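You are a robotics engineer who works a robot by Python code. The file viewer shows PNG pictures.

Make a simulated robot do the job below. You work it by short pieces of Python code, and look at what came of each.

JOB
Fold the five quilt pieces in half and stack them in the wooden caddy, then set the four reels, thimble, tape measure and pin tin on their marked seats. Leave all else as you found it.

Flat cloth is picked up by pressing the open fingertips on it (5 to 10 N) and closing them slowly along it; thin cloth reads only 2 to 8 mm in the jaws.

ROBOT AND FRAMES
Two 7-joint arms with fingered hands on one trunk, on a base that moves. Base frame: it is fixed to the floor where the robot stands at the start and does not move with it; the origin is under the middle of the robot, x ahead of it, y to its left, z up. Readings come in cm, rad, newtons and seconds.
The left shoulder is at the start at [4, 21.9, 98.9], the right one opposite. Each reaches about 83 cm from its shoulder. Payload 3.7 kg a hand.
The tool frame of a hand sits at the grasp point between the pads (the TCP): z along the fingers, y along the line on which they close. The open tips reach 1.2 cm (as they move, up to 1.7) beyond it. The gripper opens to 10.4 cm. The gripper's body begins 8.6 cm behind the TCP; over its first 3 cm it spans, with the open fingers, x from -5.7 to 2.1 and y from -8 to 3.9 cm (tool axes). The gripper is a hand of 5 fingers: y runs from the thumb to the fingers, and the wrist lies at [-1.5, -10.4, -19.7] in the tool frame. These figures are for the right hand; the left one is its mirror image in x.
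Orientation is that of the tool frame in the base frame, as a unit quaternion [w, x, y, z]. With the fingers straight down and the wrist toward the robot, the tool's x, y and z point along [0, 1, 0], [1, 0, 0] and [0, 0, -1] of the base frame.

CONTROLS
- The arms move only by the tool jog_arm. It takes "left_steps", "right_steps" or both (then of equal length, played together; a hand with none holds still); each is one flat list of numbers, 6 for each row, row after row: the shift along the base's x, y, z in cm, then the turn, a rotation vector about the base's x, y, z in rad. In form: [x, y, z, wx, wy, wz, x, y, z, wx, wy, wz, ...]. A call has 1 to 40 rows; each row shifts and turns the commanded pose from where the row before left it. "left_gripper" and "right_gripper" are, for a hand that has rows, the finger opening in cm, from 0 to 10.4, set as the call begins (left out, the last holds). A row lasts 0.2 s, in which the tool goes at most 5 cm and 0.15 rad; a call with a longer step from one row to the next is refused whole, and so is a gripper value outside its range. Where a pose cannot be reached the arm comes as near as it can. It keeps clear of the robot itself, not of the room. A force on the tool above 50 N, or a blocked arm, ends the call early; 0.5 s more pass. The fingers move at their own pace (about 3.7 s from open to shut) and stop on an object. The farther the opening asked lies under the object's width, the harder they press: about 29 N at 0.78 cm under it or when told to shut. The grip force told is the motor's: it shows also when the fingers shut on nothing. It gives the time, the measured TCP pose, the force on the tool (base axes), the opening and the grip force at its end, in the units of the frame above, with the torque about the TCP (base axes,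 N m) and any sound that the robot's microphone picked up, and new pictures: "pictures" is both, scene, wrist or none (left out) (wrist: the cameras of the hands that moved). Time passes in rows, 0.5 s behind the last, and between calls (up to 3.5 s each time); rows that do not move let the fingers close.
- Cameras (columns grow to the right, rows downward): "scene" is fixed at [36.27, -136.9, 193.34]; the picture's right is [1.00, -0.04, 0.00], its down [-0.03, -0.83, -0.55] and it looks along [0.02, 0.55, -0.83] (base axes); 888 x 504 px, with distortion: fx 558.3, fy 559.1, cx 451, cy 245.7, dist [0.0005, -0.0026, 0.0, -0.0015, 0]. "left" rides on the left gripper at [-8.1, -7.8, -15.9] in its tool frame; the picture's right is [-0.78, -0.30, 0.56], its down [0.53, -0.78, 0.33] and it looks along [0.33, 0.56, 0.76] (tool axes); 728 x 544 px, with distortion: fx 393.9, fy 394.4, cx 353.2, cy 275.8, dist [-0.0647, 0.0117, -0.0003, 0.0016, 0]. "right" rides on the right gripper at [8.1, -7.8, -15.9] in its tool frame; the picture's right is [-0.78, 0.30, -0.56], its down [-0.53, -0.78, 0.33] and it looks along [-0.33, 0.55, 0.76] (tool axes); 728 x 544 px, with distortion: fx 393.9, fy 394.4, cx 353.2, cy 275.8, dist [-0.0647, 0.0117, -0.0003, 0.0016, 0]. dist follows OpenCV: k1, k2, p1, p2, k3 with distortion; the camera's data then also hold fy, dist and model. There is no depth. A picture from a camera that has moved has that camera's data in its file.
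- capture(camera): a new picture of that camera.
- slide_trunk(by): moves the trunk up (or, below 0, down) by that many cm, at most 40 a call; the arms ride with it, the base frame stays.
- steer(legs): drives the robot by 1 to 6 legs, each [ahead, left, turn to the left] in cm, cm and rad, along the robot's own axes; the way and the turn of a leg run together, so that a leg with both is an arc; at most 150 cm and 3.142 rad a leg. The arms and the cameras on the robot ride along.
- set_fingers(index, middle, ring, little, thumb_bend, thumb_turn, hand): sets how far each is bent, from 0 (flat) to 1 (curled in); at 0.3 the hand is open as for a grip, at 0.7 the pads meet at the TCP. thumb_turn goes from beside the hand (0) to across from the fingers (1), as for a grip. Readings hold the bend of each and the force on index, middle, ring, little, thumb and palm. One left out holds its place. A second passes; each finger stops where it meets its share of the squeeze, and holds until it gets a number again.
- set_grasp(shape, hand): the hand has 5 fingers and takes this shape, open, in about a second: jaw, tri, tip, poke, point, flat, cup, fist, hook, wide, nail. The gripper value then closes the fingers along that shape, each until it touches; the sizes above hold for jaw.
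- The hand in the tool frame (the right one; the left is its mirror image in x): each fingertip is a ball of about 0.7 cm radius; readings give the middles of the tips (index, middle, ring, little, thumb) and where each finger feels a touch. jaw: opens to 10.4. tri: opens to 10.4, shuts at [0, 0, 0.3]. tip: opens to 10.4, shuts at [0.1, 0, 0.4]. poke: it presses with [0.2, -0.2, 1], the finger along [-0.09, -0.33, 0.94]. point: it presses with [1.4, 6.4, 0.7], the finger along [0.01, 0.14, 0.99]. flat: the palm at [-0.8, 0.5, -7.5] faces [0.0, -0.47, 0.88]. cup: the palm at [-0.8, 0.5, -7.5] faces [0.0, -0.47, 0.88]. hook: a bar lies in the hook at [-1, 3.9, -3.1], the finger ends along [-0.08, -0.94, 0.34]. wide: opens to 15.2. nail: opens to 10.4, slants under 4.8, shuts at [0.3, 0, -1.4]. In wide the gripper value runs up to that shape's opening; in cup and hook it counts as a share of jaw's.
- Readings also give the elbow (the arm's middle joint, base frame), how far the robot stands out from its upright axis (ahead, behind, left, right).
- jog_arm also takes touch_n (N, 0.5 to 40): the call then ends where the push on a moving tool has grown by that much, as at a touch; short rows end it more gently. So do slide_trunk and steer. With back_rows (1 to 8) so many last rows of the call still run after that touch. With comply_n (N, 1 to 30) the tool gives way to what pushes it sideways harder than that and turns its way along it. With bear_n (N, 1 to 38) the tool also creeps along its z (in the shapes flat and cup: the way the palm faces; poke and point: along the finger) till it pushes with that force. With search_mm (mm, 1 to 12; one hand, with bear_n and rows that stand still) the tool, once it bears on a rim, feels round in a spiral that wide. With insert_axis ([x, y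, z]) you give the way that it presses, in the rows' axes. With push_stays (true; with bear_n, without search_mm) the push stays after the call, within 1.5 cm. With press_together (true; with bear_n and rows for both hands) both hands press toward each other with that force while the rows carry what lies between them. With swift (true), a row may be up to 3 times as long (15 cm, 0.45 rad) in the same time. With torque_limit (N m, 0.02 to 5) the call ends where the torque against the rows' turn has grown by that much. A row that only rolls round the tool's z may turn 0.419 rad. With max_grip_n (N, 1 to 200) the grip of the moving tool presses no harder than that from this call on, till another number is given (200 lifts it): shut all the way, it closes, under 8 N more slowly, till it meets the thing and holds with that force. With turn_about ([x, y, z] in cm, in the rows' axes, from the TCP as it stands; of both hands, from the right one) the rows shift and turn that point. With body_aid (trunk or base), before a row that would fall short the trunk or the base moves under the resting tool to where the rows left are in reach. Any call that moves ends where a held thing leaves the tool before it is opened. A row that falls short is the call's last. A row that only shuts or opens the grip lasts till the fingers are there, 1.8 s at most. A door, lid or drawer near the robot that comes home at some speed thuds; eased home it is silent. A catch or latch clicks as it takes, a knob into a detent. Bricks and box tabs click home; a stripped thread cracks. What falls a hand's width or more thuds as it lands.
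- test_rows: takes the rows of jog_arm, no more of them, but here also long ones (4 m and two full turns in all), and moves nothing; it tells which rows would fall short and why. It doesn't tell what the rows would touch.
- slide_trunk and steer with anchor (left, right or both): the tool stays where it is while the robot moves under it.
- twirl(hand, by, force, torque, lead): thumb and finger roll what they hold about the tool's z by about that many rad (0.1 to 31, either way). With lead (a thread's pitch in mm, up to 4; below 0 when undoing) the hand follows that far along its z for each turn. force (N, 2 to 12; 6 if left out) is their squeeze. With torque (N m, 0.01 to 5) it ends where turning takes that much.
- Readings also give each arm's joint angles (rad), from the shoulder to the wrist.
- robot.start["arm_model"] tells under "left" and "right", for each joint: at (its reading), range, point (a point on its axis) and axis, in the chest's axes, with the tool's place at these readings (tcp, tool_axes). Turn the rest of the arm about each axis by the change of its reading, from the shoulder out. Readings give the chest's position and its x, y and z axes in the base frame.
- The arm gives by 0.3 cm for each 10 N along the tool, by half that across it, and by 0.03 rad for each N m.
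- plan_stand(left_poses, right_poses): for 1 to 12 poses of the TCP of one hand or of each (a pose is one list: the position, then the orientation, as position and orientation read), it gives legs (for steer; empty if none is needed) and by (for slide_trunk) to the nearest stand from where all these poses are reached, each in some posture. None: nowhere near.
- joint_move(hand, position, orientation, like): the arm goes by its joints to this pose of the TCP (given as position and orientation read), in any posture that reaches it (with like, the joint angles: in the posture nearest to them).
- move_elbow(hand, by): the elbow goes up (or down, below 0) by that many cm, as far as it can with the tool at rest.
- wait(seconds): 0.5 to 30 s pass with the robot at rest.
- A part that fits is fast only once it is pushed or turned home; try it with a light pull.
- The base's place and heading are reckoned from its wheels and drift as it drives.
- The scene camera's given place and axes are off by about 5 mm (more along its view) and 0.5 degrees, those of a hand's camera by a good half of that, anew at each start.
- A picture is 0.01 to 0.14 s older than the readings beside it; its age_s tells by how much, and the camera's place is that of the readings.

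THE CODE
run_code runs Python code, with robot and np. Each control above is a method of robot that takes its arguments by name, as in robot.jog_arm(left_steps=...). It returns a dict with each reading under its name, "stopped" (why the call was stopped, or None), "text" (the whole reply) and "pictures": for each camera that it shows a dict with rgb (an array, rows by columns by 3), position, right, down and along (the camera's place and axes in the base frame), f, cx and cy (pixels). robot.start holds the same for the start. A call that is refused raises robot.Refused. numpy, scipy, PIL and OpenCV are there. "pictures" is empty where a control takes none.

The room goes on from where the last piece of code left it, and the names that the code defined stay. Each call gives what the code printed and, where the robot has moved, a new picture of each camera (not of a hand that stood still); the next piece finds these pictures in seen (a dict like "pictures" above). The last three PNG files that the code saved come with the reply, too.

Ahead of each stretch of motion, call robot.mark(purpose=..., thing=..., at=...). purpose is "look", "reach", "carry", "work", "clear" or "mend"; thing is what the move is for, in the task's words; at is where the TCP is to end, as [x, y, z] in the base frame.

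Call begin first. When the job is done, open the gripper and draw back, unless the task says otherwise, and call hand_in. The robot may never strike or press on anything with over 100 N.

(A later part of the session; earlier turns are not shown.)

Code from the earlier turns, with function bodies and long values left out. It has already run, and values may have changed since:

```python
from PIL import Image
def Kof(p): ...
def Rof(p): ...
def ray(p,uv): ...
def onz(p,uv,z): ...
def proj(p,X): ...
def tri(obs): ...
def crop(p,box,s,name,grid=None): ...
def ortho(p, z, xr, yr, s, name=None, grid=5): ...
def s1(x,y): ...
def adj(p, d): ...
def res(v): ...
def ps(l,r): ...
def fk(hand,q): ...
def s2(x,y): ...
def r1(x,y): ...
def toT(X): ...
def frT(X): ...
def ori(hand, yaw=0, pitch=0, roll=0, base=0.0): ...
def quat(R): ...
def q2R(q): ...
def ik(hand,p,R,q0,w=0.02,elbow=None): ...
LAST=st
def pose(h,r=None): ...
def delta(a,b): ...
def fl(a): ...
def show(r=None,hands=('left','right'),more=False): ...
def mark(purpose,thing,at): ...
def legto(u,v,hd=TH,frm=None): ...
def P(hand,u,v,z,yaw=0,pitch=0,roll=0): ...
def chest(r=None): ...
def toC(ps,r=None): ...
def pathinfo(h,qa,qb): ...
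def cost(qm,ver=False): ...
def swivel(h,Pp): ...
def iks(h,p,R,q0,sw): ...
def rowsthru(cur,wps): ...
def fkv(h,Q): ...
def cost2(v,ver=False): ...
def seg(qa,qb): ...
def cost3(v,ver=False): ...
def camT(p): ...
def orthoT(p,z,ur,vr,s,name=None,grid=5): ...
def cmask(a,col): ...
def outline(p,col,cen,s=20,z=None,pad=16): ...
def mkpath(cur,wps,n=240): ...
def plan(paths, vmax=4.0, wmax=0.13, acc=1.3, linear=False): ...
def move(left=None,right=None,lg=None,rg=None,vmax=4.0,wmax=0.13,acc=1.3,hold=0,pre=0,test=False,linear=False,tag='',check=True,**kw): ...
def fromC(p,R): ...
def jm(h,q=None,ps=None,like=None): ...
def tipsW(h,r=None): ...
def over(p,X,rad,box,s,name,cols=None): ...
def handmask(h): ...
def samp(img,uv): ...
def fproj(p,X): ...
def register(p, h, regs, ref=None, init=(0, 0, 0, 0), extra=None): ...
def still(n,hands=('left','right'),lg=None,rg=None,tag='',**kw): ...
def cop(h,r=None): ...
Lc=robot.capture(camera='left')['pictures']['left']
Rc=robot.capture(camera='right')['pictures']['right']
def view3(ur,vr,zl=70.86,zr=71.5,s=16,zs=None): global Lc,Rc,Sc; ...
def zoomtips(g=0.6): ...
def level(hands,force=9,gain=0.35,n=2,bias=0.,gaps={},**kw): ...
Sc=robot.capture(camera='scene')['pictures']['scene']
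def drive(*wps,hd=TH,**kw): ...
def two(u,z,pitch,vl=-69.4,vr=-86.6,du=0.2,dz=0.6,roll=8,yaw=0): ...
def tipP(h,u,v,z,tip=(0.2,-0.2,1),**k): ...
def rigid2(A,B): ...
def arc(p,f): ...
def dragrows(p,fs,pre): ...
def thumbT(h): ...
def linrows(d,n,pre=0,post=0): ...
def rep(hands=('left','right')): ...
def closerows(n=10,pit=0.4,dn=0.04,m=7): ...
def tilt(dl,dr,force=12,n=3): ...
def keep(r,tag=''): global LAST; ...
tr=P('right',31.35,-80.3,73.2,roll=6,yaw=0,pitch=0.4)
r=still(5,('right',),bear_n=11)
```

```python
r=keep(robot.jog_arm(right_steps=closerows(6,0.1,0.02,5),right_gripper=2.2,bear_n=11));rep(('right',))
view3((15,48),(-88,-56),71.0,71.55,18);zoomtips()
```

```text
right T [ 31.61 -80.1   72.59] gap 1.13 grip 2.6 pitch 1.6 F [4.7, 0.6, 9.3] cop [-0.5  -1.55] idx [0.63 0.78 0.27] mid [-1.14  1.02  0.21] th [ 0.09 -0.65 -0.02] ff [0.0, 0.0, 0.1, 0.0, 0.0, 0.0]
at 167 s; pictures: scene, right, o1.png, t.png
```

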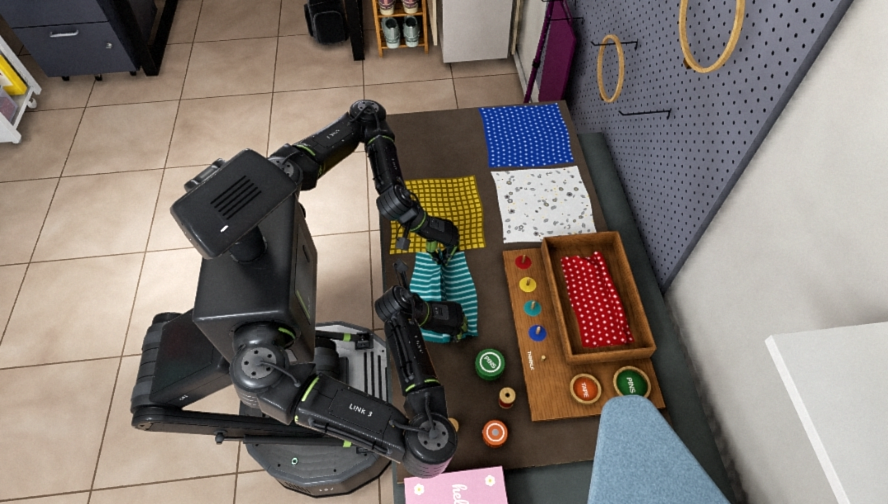

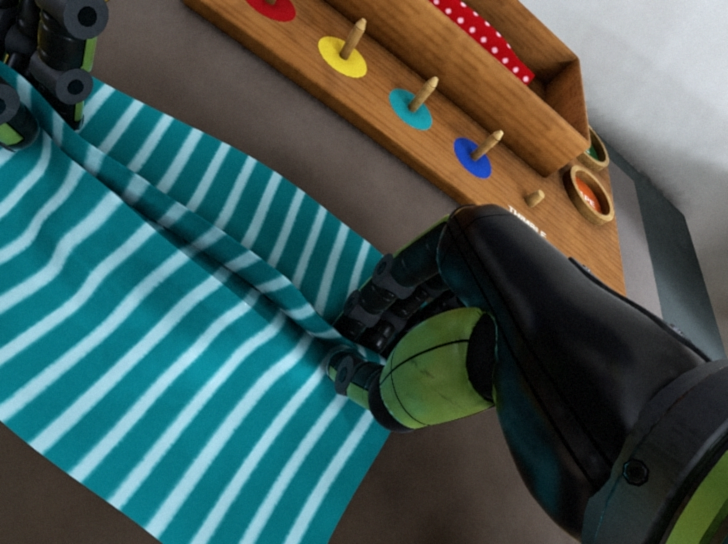

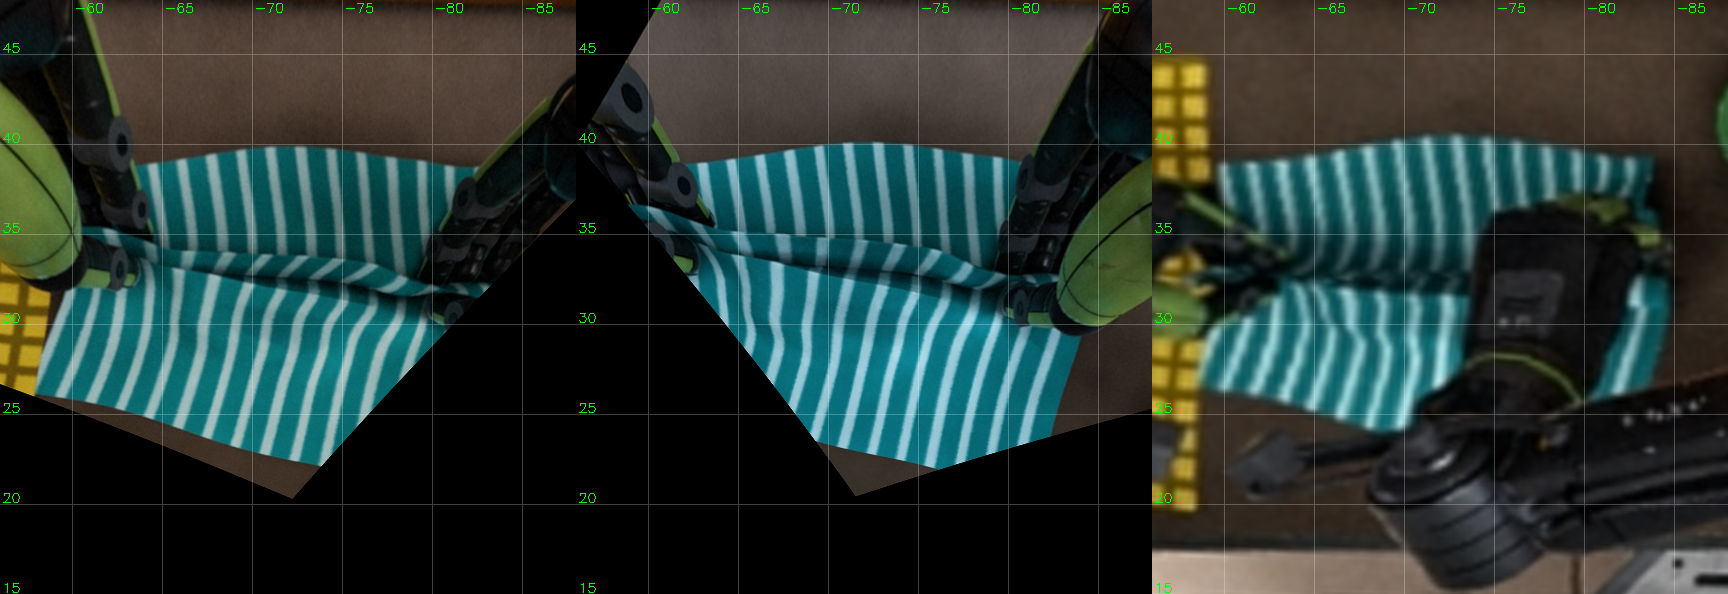

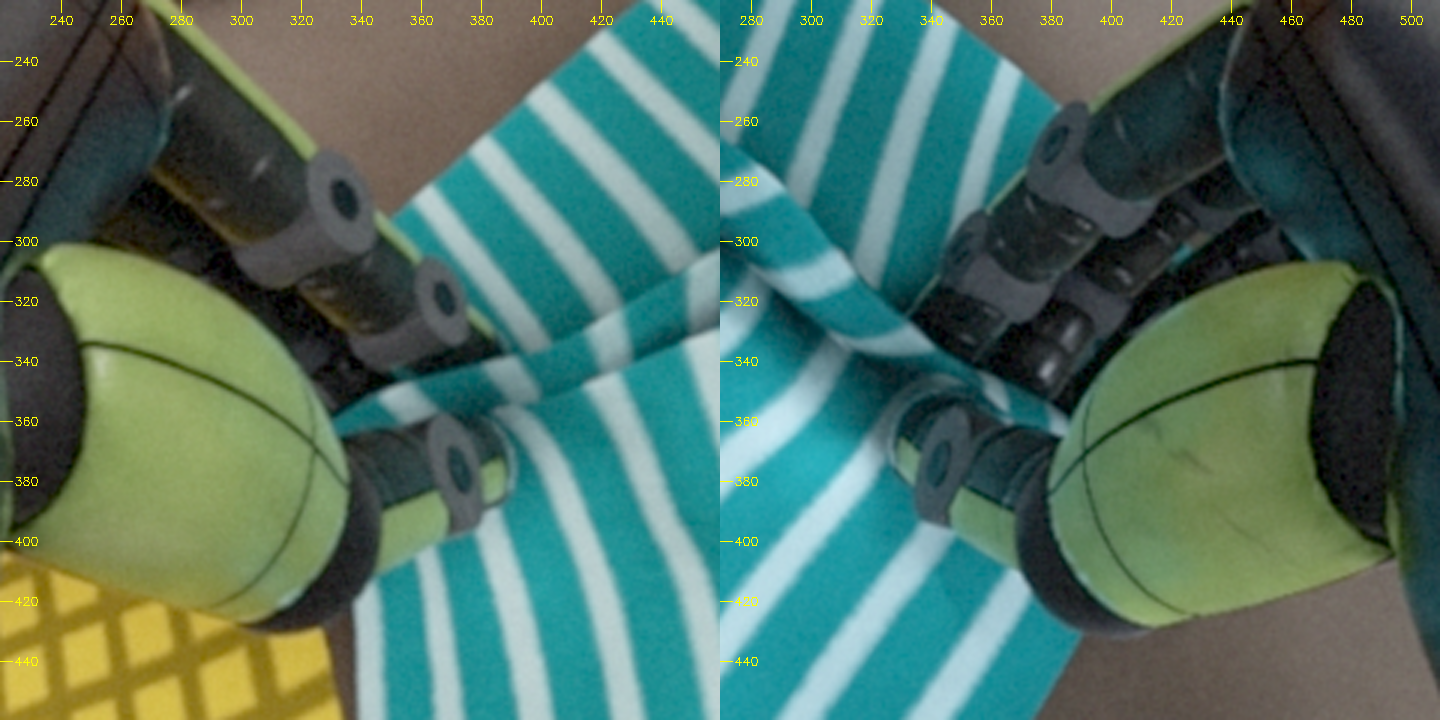

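```python
def thumbstep(hands,gap,back,pit=0.3,force=8):
    a={}
    for h in hands:
        rows=np.zeros((6,6));rows[0,2]=0.55;rows[1:5,:3]=frT([-back[h]/4,0,0]);rows[5,3:]=frT([0,-np.radians(pit),0]);a[h+'_steps']=fl(rows);a[h+'_gripper']=float(gap[h])
    r=keep(robot.jog_arm(**a));r=still(4,hands,bear_n=force);rep(hands)
thumbstep(('right',),{'right':3.1},{'right':1.35},pit=0.3)
view3((15,48),(-88,-56),71.0,71.55,18);zoomtips()
```

```text
right T [ 29.91 -80.09  72.81] gap 2.96 grip 0.0 pitch 1.2 F [-1.5, -0.1, 8.1] cop [-2.26 -0.07] idx [0.53 2.3  0.44] mid [-1.08  2.38  0.41] th [-0.03 -2.52  0.4 ] ff [0.0, 0.0, 0.0, 0.0, 0.4, 0.0]
at 170 s; pictures: scene, right, o1.png, t.png
```

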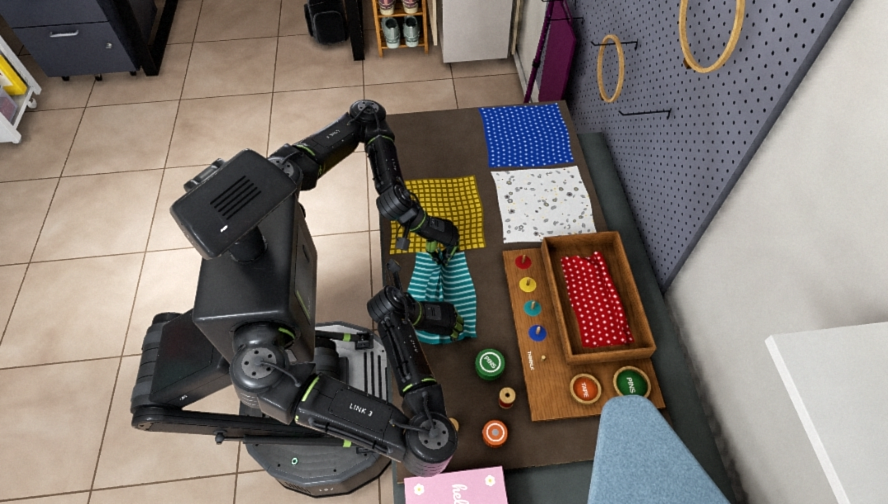

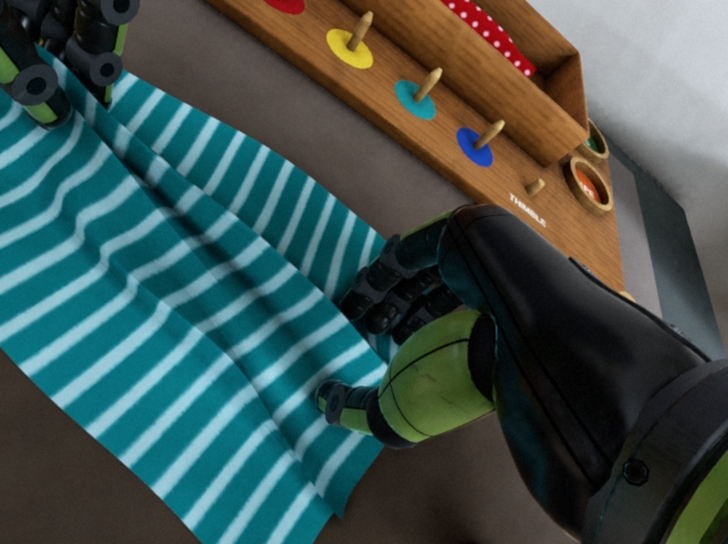

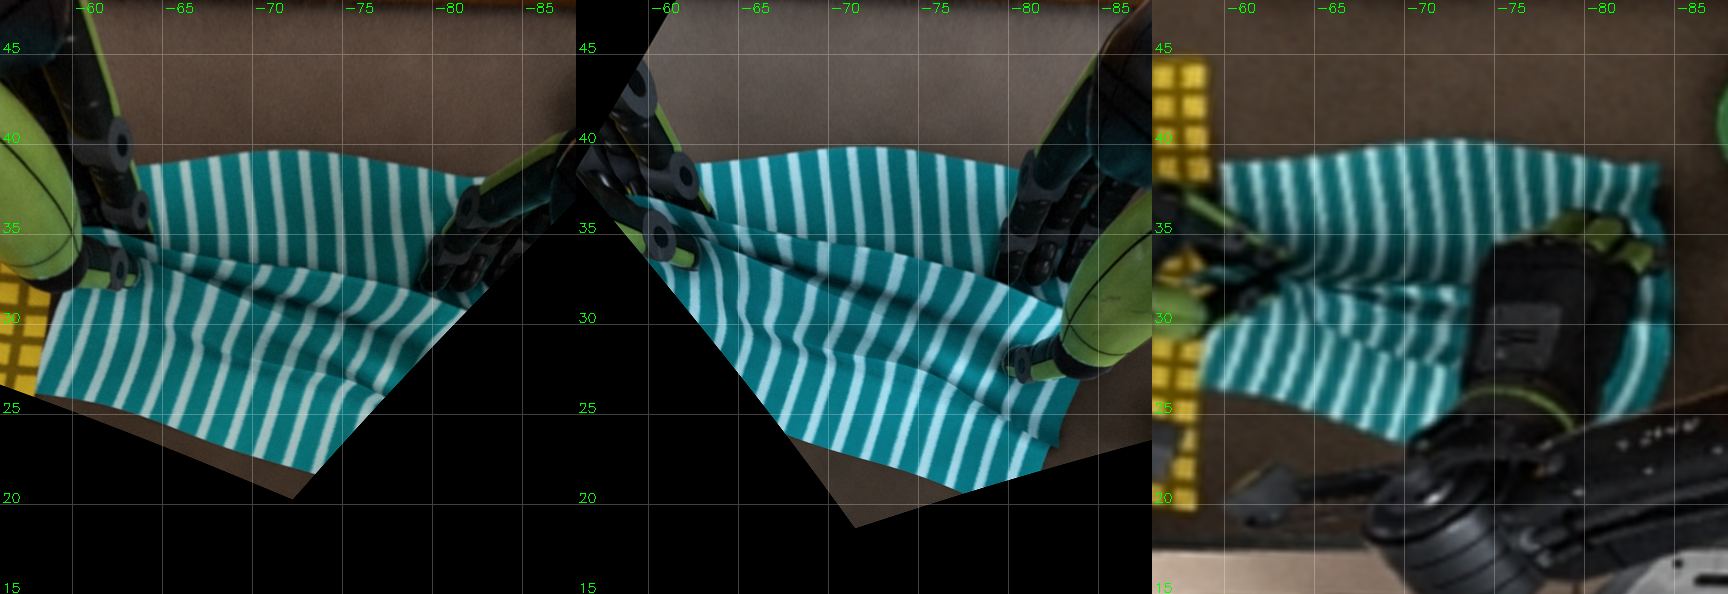

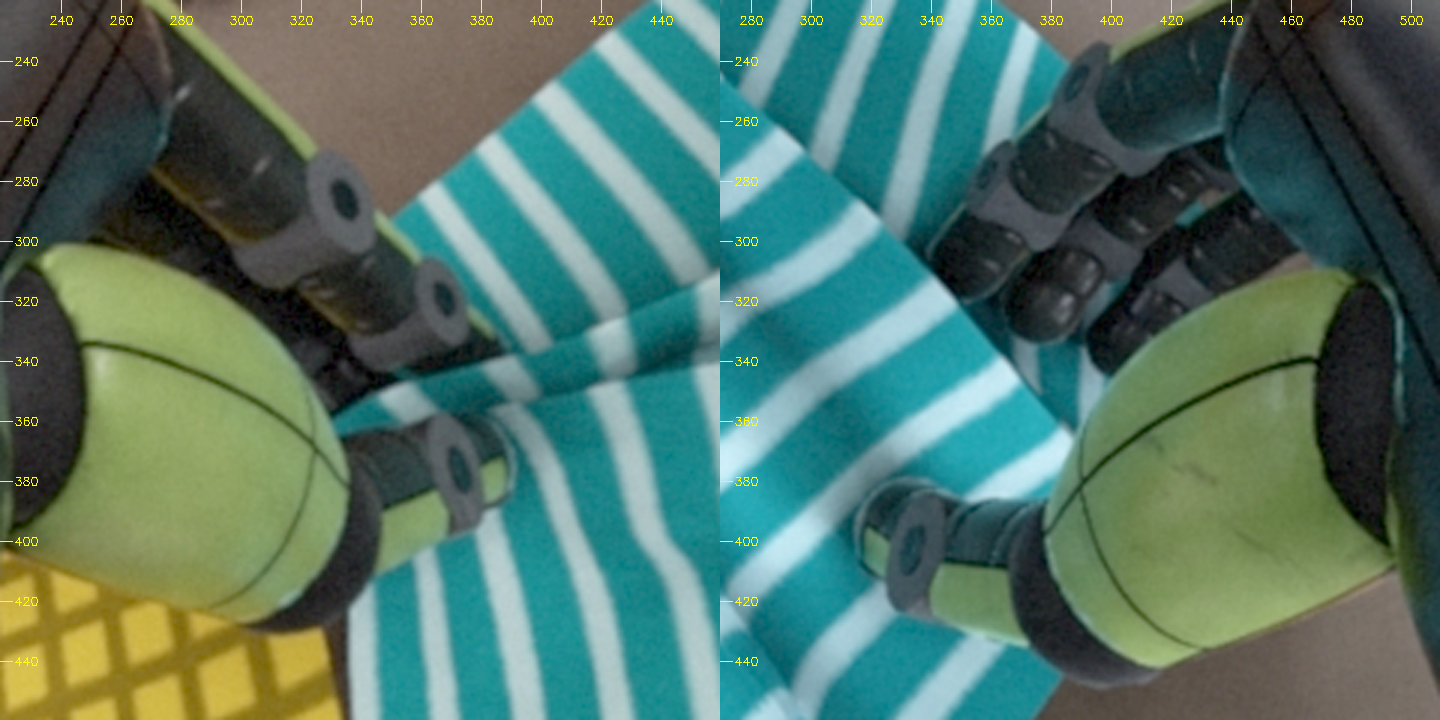

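```python
r=keep(robot.jog_arm(right_steps=linrows([1.0,0,0],4,0,1),right_gripper=1.3,bear_n=6));rep(('right',))
p,R=pose('right')
r=keep(robot.jog_arm(right_steps=linrows([0,0,1.4],2,0,0)));rep(('right',))
view3((15,48),(-88,-56),71.0,71.55,18);zoomtips()
```

```text
right T [ 31.01 -80.18  72.63] gap 0.9 grip 6.5 pitch 1.2 F [-0.4, 0.2, 2.3] cop [ 0.04 -2.29] idx [0.57 0.98 0.34] mid [-1.03  1.    0.18] th [ 0.03 -0.3   0.01] ff [0.0, 0.0, 0.0, 0.1, 0.0, 0.0]
right T [ 30.98 -80.16  73.9 ] gap 0.66 grip 0.6 pitch 1.2 F [0.5, 0.0, -0.4] cop - idx [0.57 0.7  0.44] mid [-1.09  1.04  0.4 ] th [ 0.09 -1.02  0.22] ff [0.1, 0.0, 0.0, 0.1, 0.1, 0.1]
at 173 s; pictures: scene, right, o1.png, t.png
```

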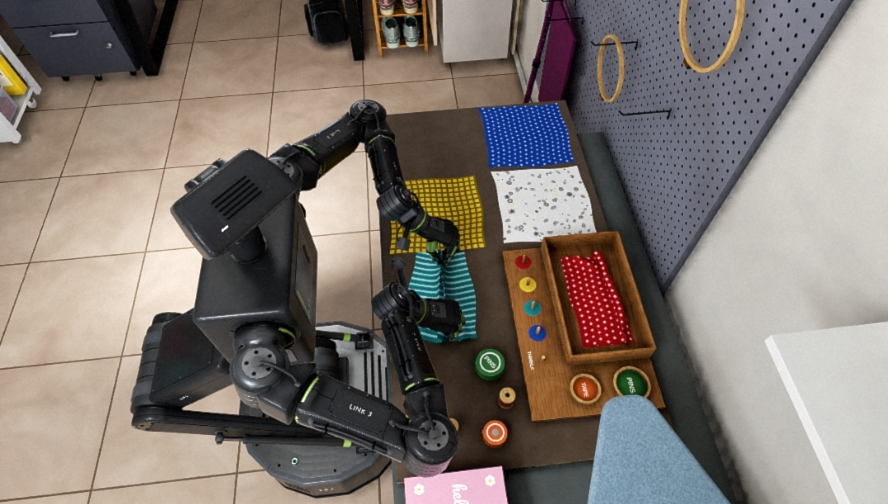

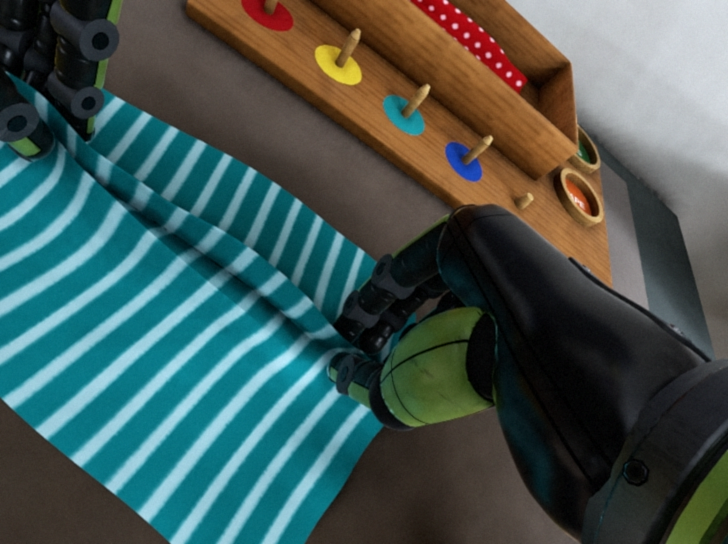

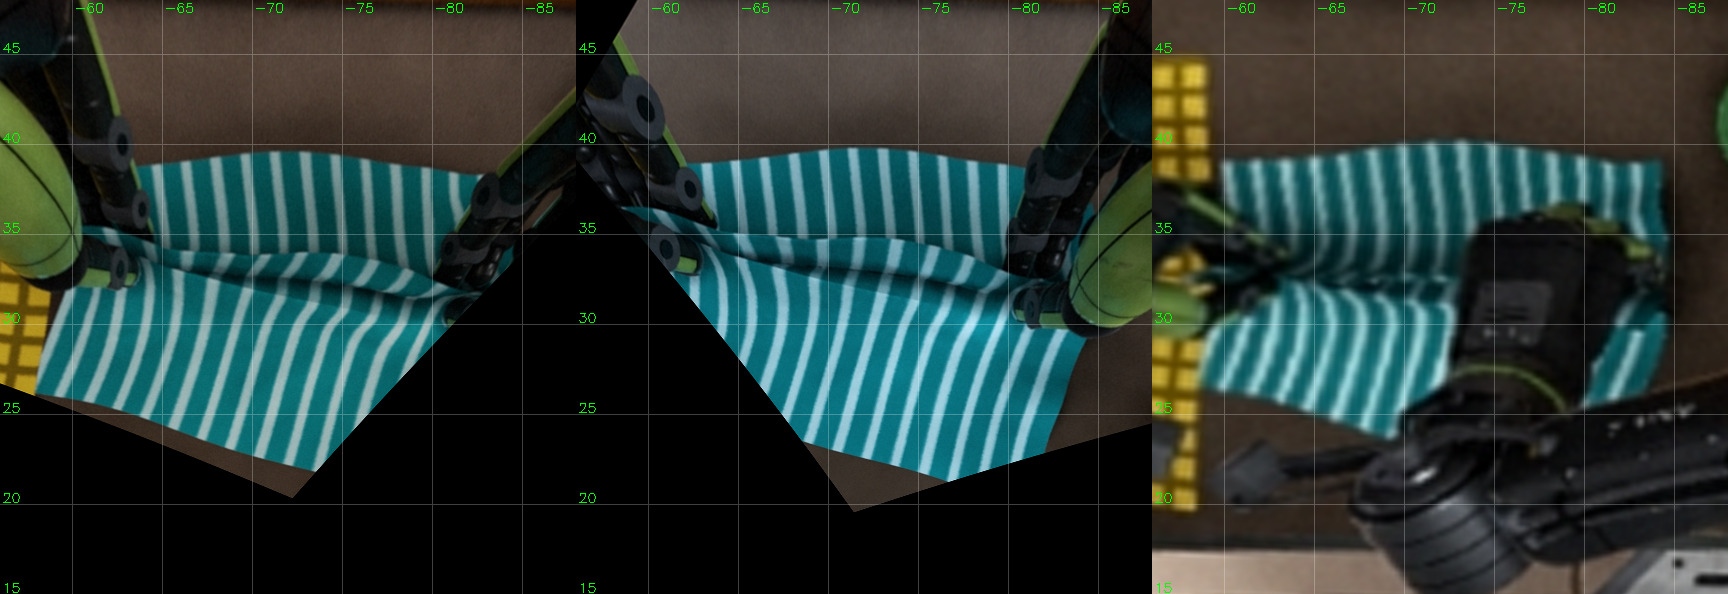

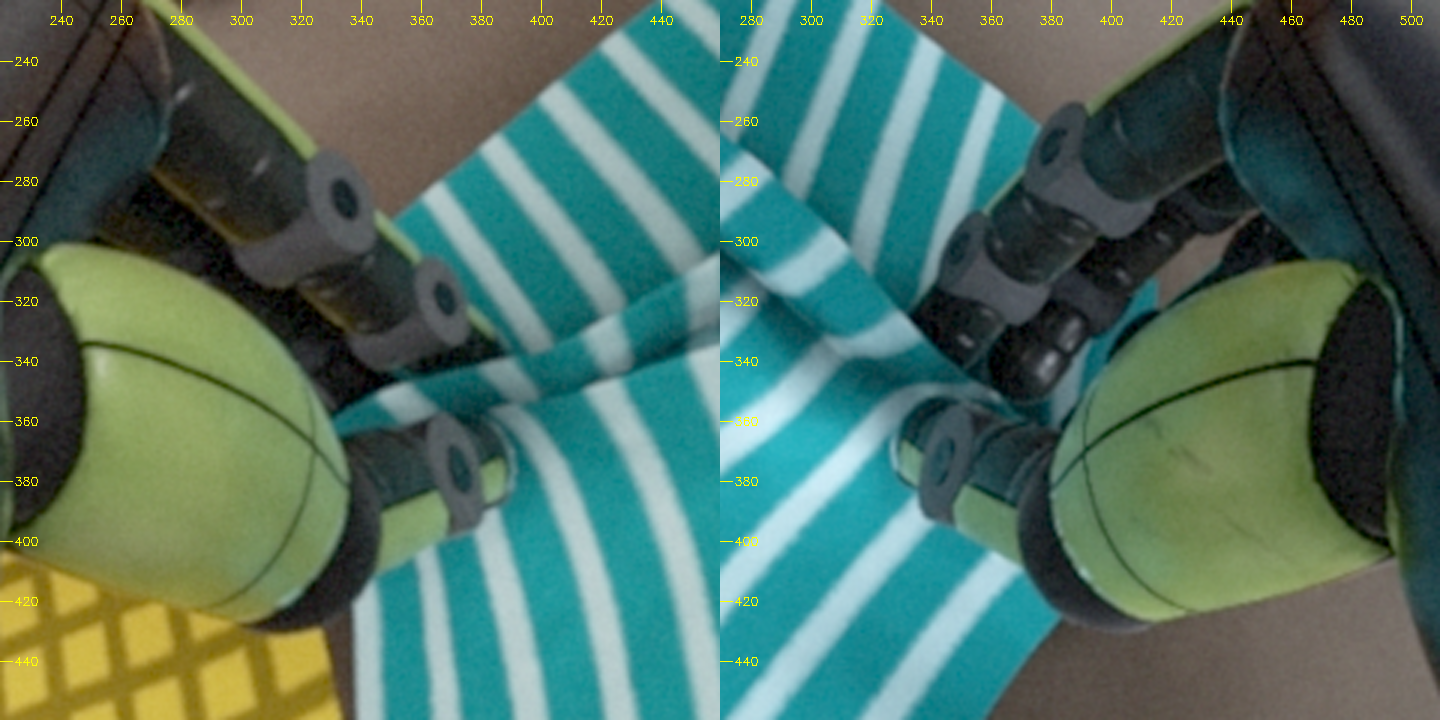

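```python
rep(['left','right'])
```

```text
left T [ 32.89 -64.02  74.81] gap 0.0 grip 12.3 pitch 0.8 F [-0.2, 0.2, 0.4] cop - idx [-0.69  0.04  0.3 ] mid [ 1.23 -0.08  0.47] th [-0.08 -1.41  0.36] ff [0.0, 0.1, 0.0, 0.0, 0.0, 0.0]
right T [ 30.98 -80.16  73.9 ] gap 0.66 grip 0.6 pitch 1.2 F [0.5, 0.0, -0.4] cop - idx [0.57 0.7  0.44] mid [-1.09  1.04  0.4 ] th [ 0.09 -1.02  0.22] ff [0.1, 0.0, 0.0, 0.1, 0.1, 0.1]
at 173 s; pictures: none, as the robot has not moved
```

```python
view3((16,48),(-95,-55))
```

```text
at 173 s; pictures: o1.png
```

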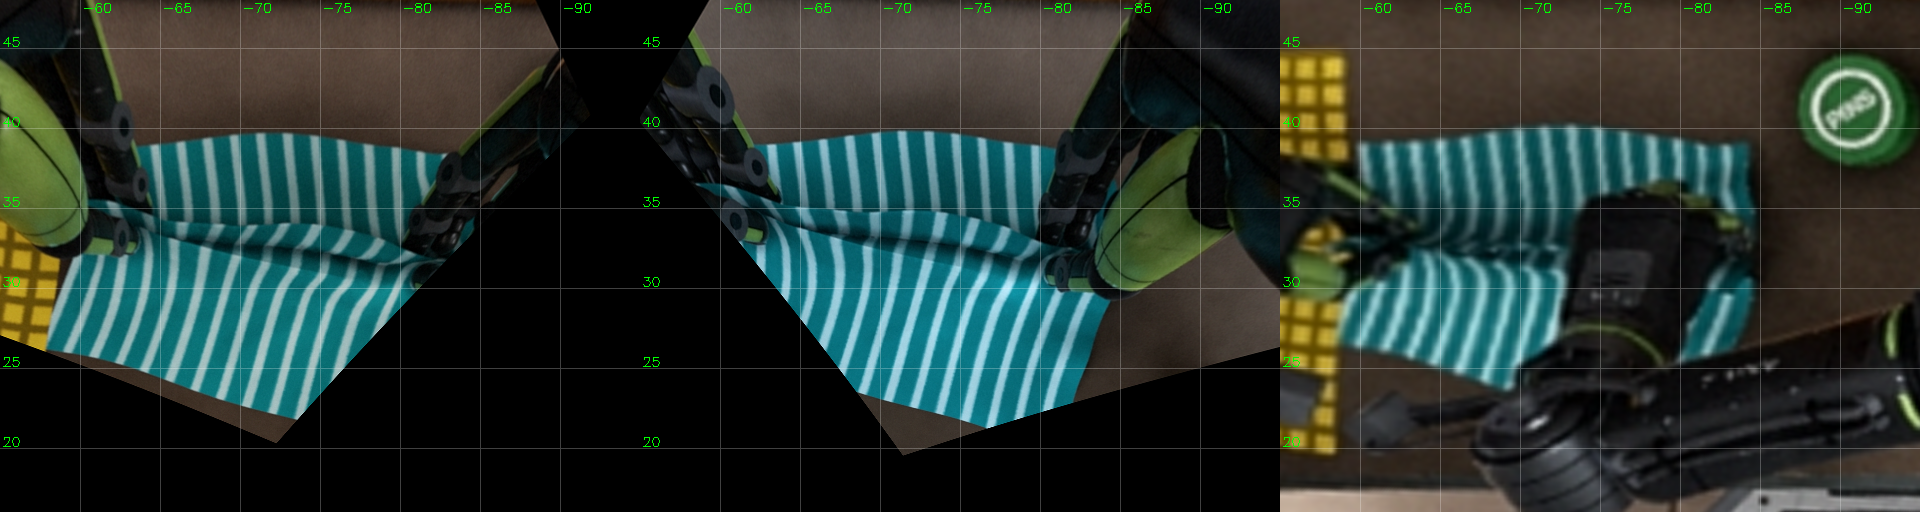

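```python
zoomtips()
Image.fromarray(np.hstack([Lc['rgb'],Rc['rgb']])).save('lr.png')
print(toT(tipsW('right')[0]),toT(tipsW('right')[1]),toT(tipsW('right')[4]))
print(LAST['text'])
```

```text
[ 31.69 -79.54  73.54] [ 32.04 -81.19  73.41] [ 29.97 -80.05  73.67]
clock: 172.5
left_position: [37.41, -61.49, 74.81]
left_orientation: [0.047, 0.713, 0.699, -0.031]
left_contact_force: [-0.2, 0.2, 0.4]
left_torque: [-0.03, 0.01, -0.01]
left_finger_gap: 0.0
left_finger_force: 12.3
left_shape: jaw
left_bend: [0.71, 0.71, 0.72, 0.72, 0.66, 1.0]
left_finger forces: [0.0, 0.1, 0.0, 0.0, 0.0, 0.0]
left_fingertips: [[-0.69, 0.04, 0.3], [1.23, -0.08, 0.47], [2.69, -0.16, -0.03], [4.28, 0.16, -1.17], [-0.08, -1.41, 0.36]]
left_joint angles: [1.222, 0.937, -1.393, 2.405, 0.716, -1.422, 1.426]
left_elbow: [19.2, -29.3, 92.2]
right_position: [36.67, -77.72, 73.9]
right_orientation: [-0.033, 0.679, 0.732, 0.045]
right_contact_force: [0.5, 0.0, -0.4]
right_torque: [0.0, 0.04, 0.02]
right_finger_gap: 0.66
right_finger_force: 0.6
right_shape: jaw
right_bend: [0.7, 0.67, 0.71, 0.71, 0.67, 1.0]
right_finger forces: [0.1, 0.0, 0.0, 0.1, 0.1, 0.1]
right_fingertips: [[0.57, 0.7, 0.44], [-1.09, 1.04, 0.4], [-2.72, 0.4, 0.0], [-4.34, 0.66, -1.27], [0.09, -1.02, 0.22]]
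right_joint angles: [1.403, 0.515, -1.639, 2.32, 0.689, -1.614, 1.817]
right_elbow: [32.69, -110.79, 93.89]
right joints allow a turn about the tool's z of: [1.222, -1.222]
trunk travel left (down, up): [-22.5, 24.6]
robot x, y, heading: [-1.68, -76.79, 0.054]
stands out: [44.0, 43.0, 53.0, 42.0]
chest position: [-1.35, -76.78, 98.75]
chest axes: [[0.9985, 0.0553, -0.001], [-0.0553, 0.9985, -0.0006], [0.001, 0.0006, 1.0]]
at 173 s; pictures: t.png, lr.png
```

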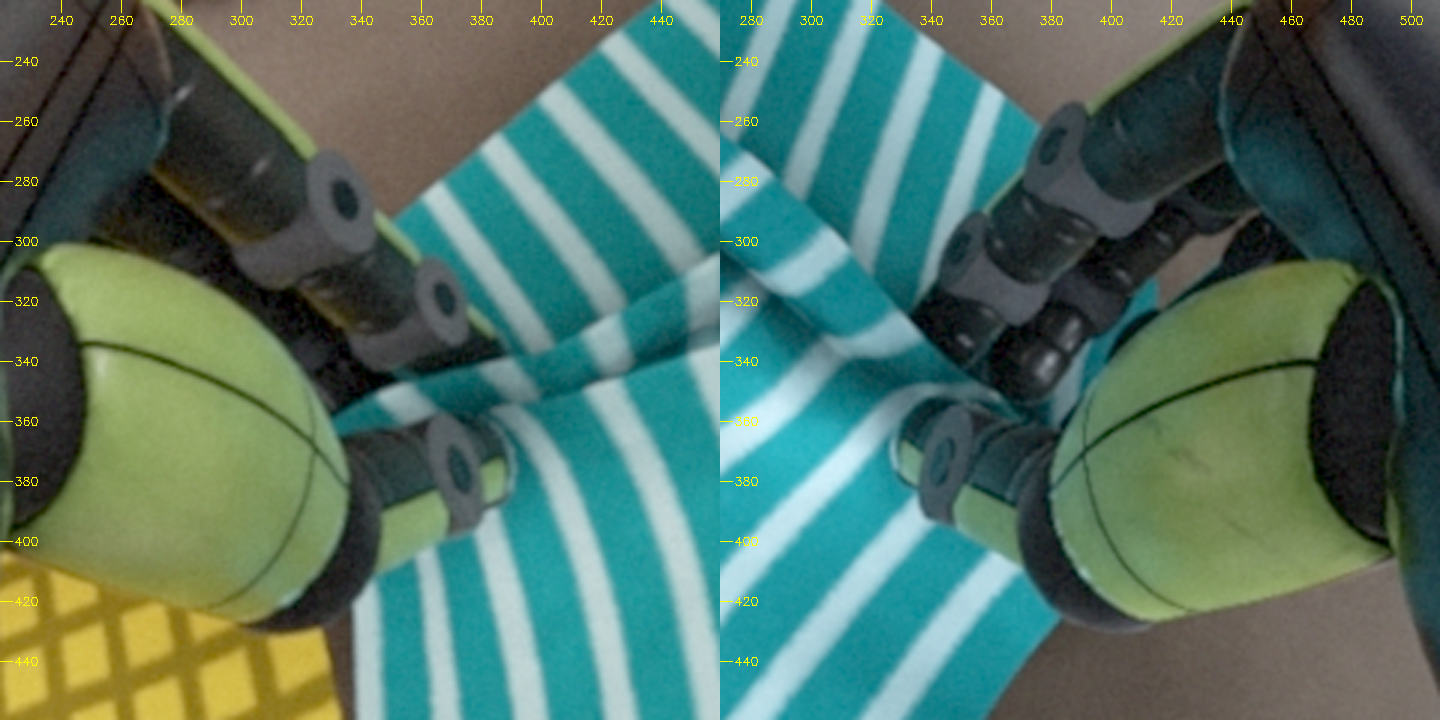

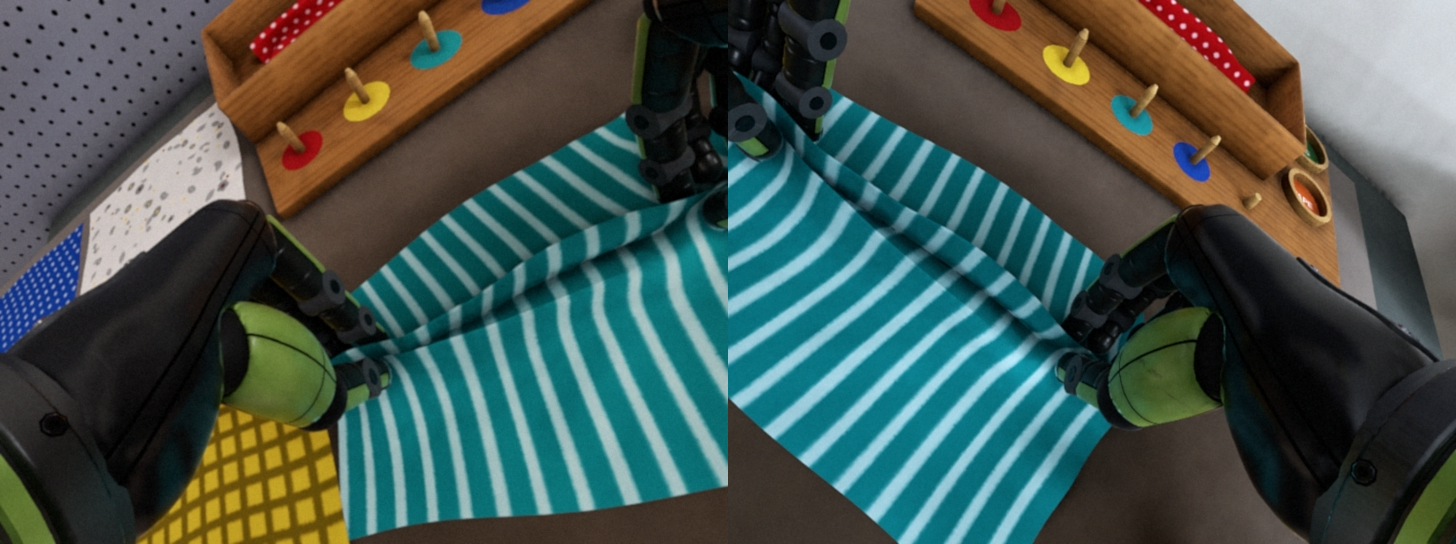

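```python
mark('mend','teal quilt piece',frT([29.6,-80.1,72.7]))
rows=np.zeros((7,6));rows[0,2]=0.3;rows[1:5,:3]=frT([-1.4/4,0,0]);rows[5,2]=-0.6;rows[6,2]=-0.6
r=keep(robot.jog_arm(right_steps=fl(rows),right_gripper=3.2,max_grip_n=12))
rep(['right'])
r=still(5,['right'],bear_n=8);rep(['right'])
print(toT(tipsW('right')[0]),toT(tipsW('right')[1]),toT(tipsW('right')[4]))
view3((16,48),(-95,-55));zoomtips()
```

```text
right T [ 29.57 -80.21  73.03] gap 3.2 grip 0.0 pitch 1.2 F [0.5, 0.4, -0.2] cop - idx [0.59 2.37 0.37] mid [-1.1   2.31  0.43] th [ 0.04 -2.39  0.25] ff [0.1, 0.0, 0.1, 0.0, 0.1, 0.0]
right T [ 29.58 -80.1   72.75] gap 3.35 grip 0.0 pitch 1.3 F [0.1, -1.2, 7.7] cop [-0.58 -0.55] idx [0.59 2.37 0.37] mid [-1.1   2.31  0.43] th [ 0.04 -2.39  0.25] ff [0.0, 0.1, 0.1, 0.0, 0.0, 0.0]
[ 31.96 -79.46  72.5 ] [ 31.91 -81.13  72.25] [ 27.2  -80.04  72.45]
at 176 s; pictures: scene, right, o1.png, t.png
```

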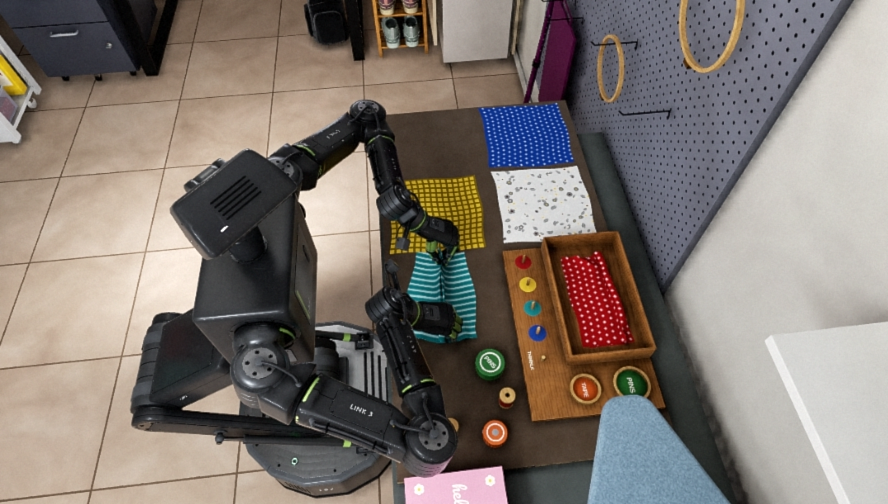

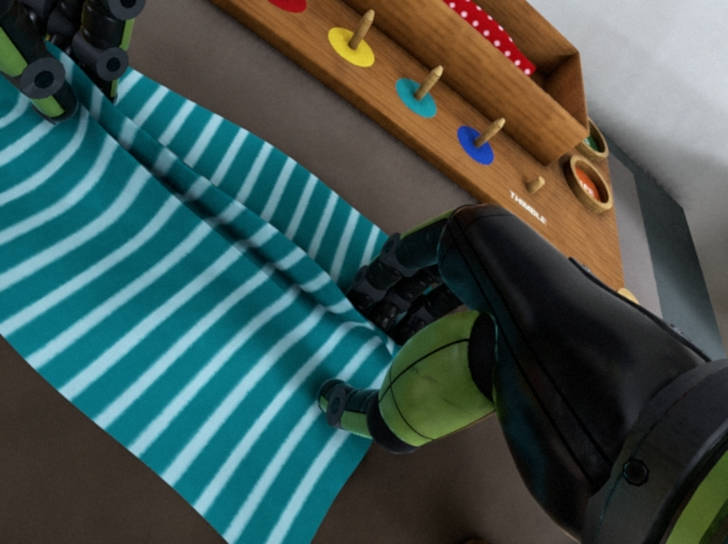

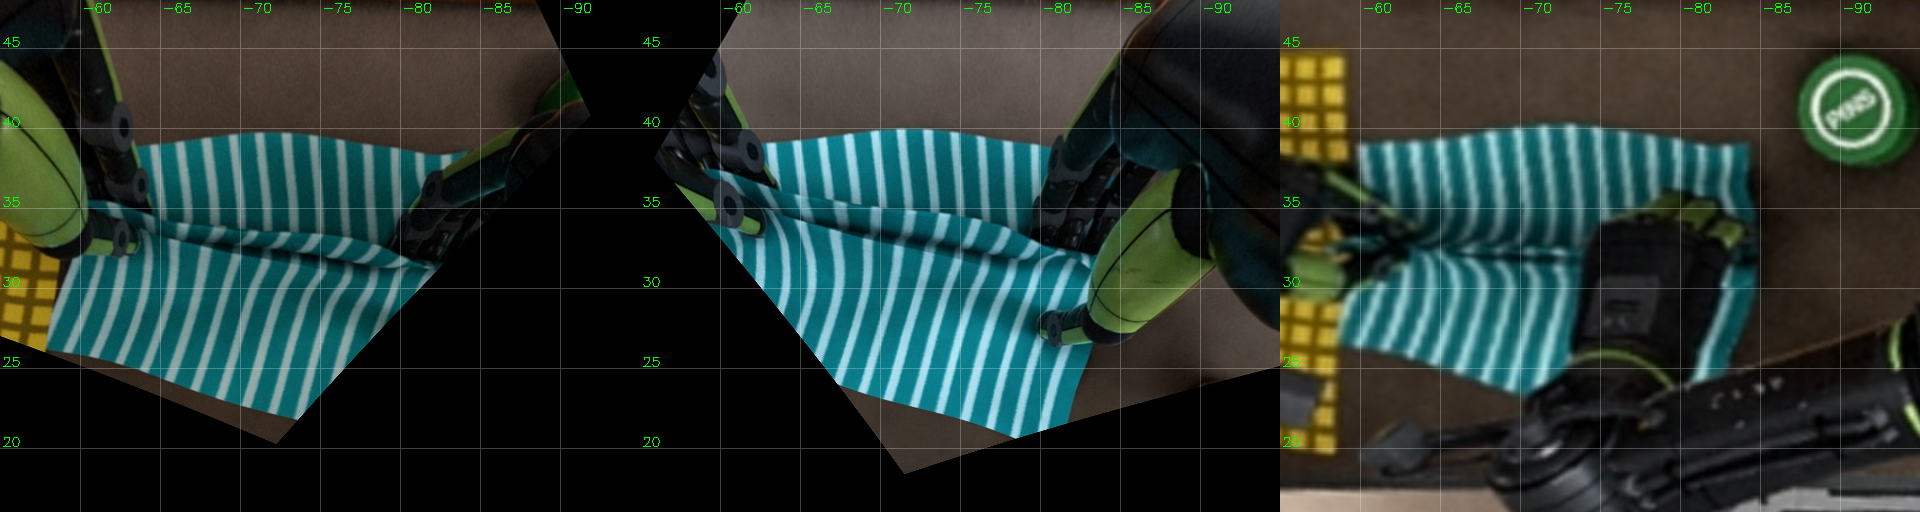

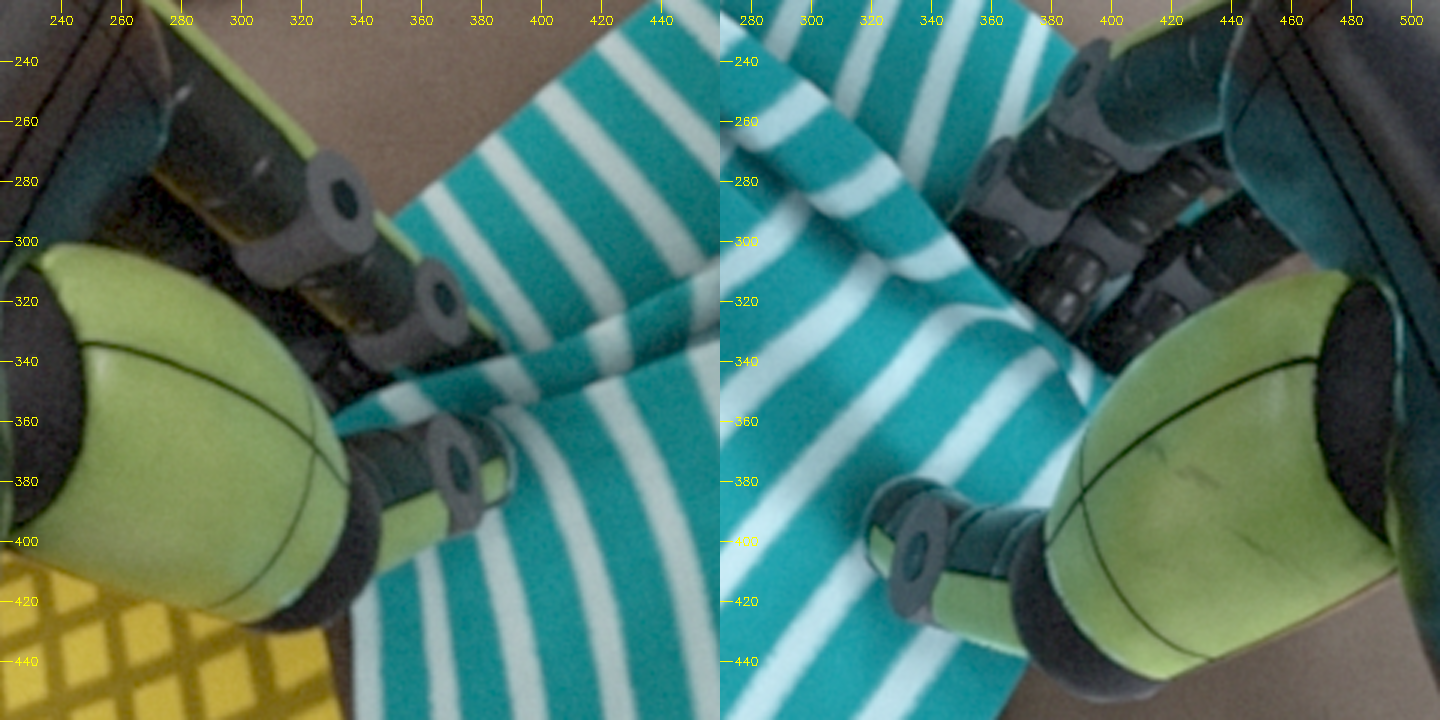

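```python
mark('work','teal quilt piece',frT([31.0,-80.1,72.7]))
rows=np.zeros((10,6));rows[:6,:3]=frT([1.4/6,0,0]);rows[:6,2]=-0.015
r=keep(robot.jog_arm(right_steps=fl(rows),right_gripper=0.,max_grip_n=12,bear_n=7))
rep()
print(toT(tipsW('right')[0]),toT(tipsW('right')[1]),toT(tipsW('right')[4]))
view3((16,48),(-95,-55));zoomtips()
```

```text
left T [ 32.89 -63.98  74.8 ] gap 0.0 grip 12.5 pitch 0.8 F [-0.3, -0.3, 0.0] cop - idx [-0.69  0.04  0.3 ] mid [ 1.23 -0.08  0.47] th [-0.08 -1.41  0.36] ff [0.0, 0.1, 0.1, 0.0, 0.0, 0.0]
right T [ 31.02 -80.02  72.74] gap 0.0 grip 12.2 pitch 1.3 F [-0.1, -0.6, 7.4] cop [-0.48 -1.22] idx [0.54 0.03 0.35] mid [-1.11 -0.11  0.3 ] th [-0.02 -1.52  0.34] ff [0.1, 0.1, 0.0, 0.0, 0.0, 0.0]
[ 31.06 -79.44  72.45] [ 30.93 -81.09  72.32] [ 29.51 -80.01  72.36]
at 179 s; pictures: scene, right, o1.png, t.png
```

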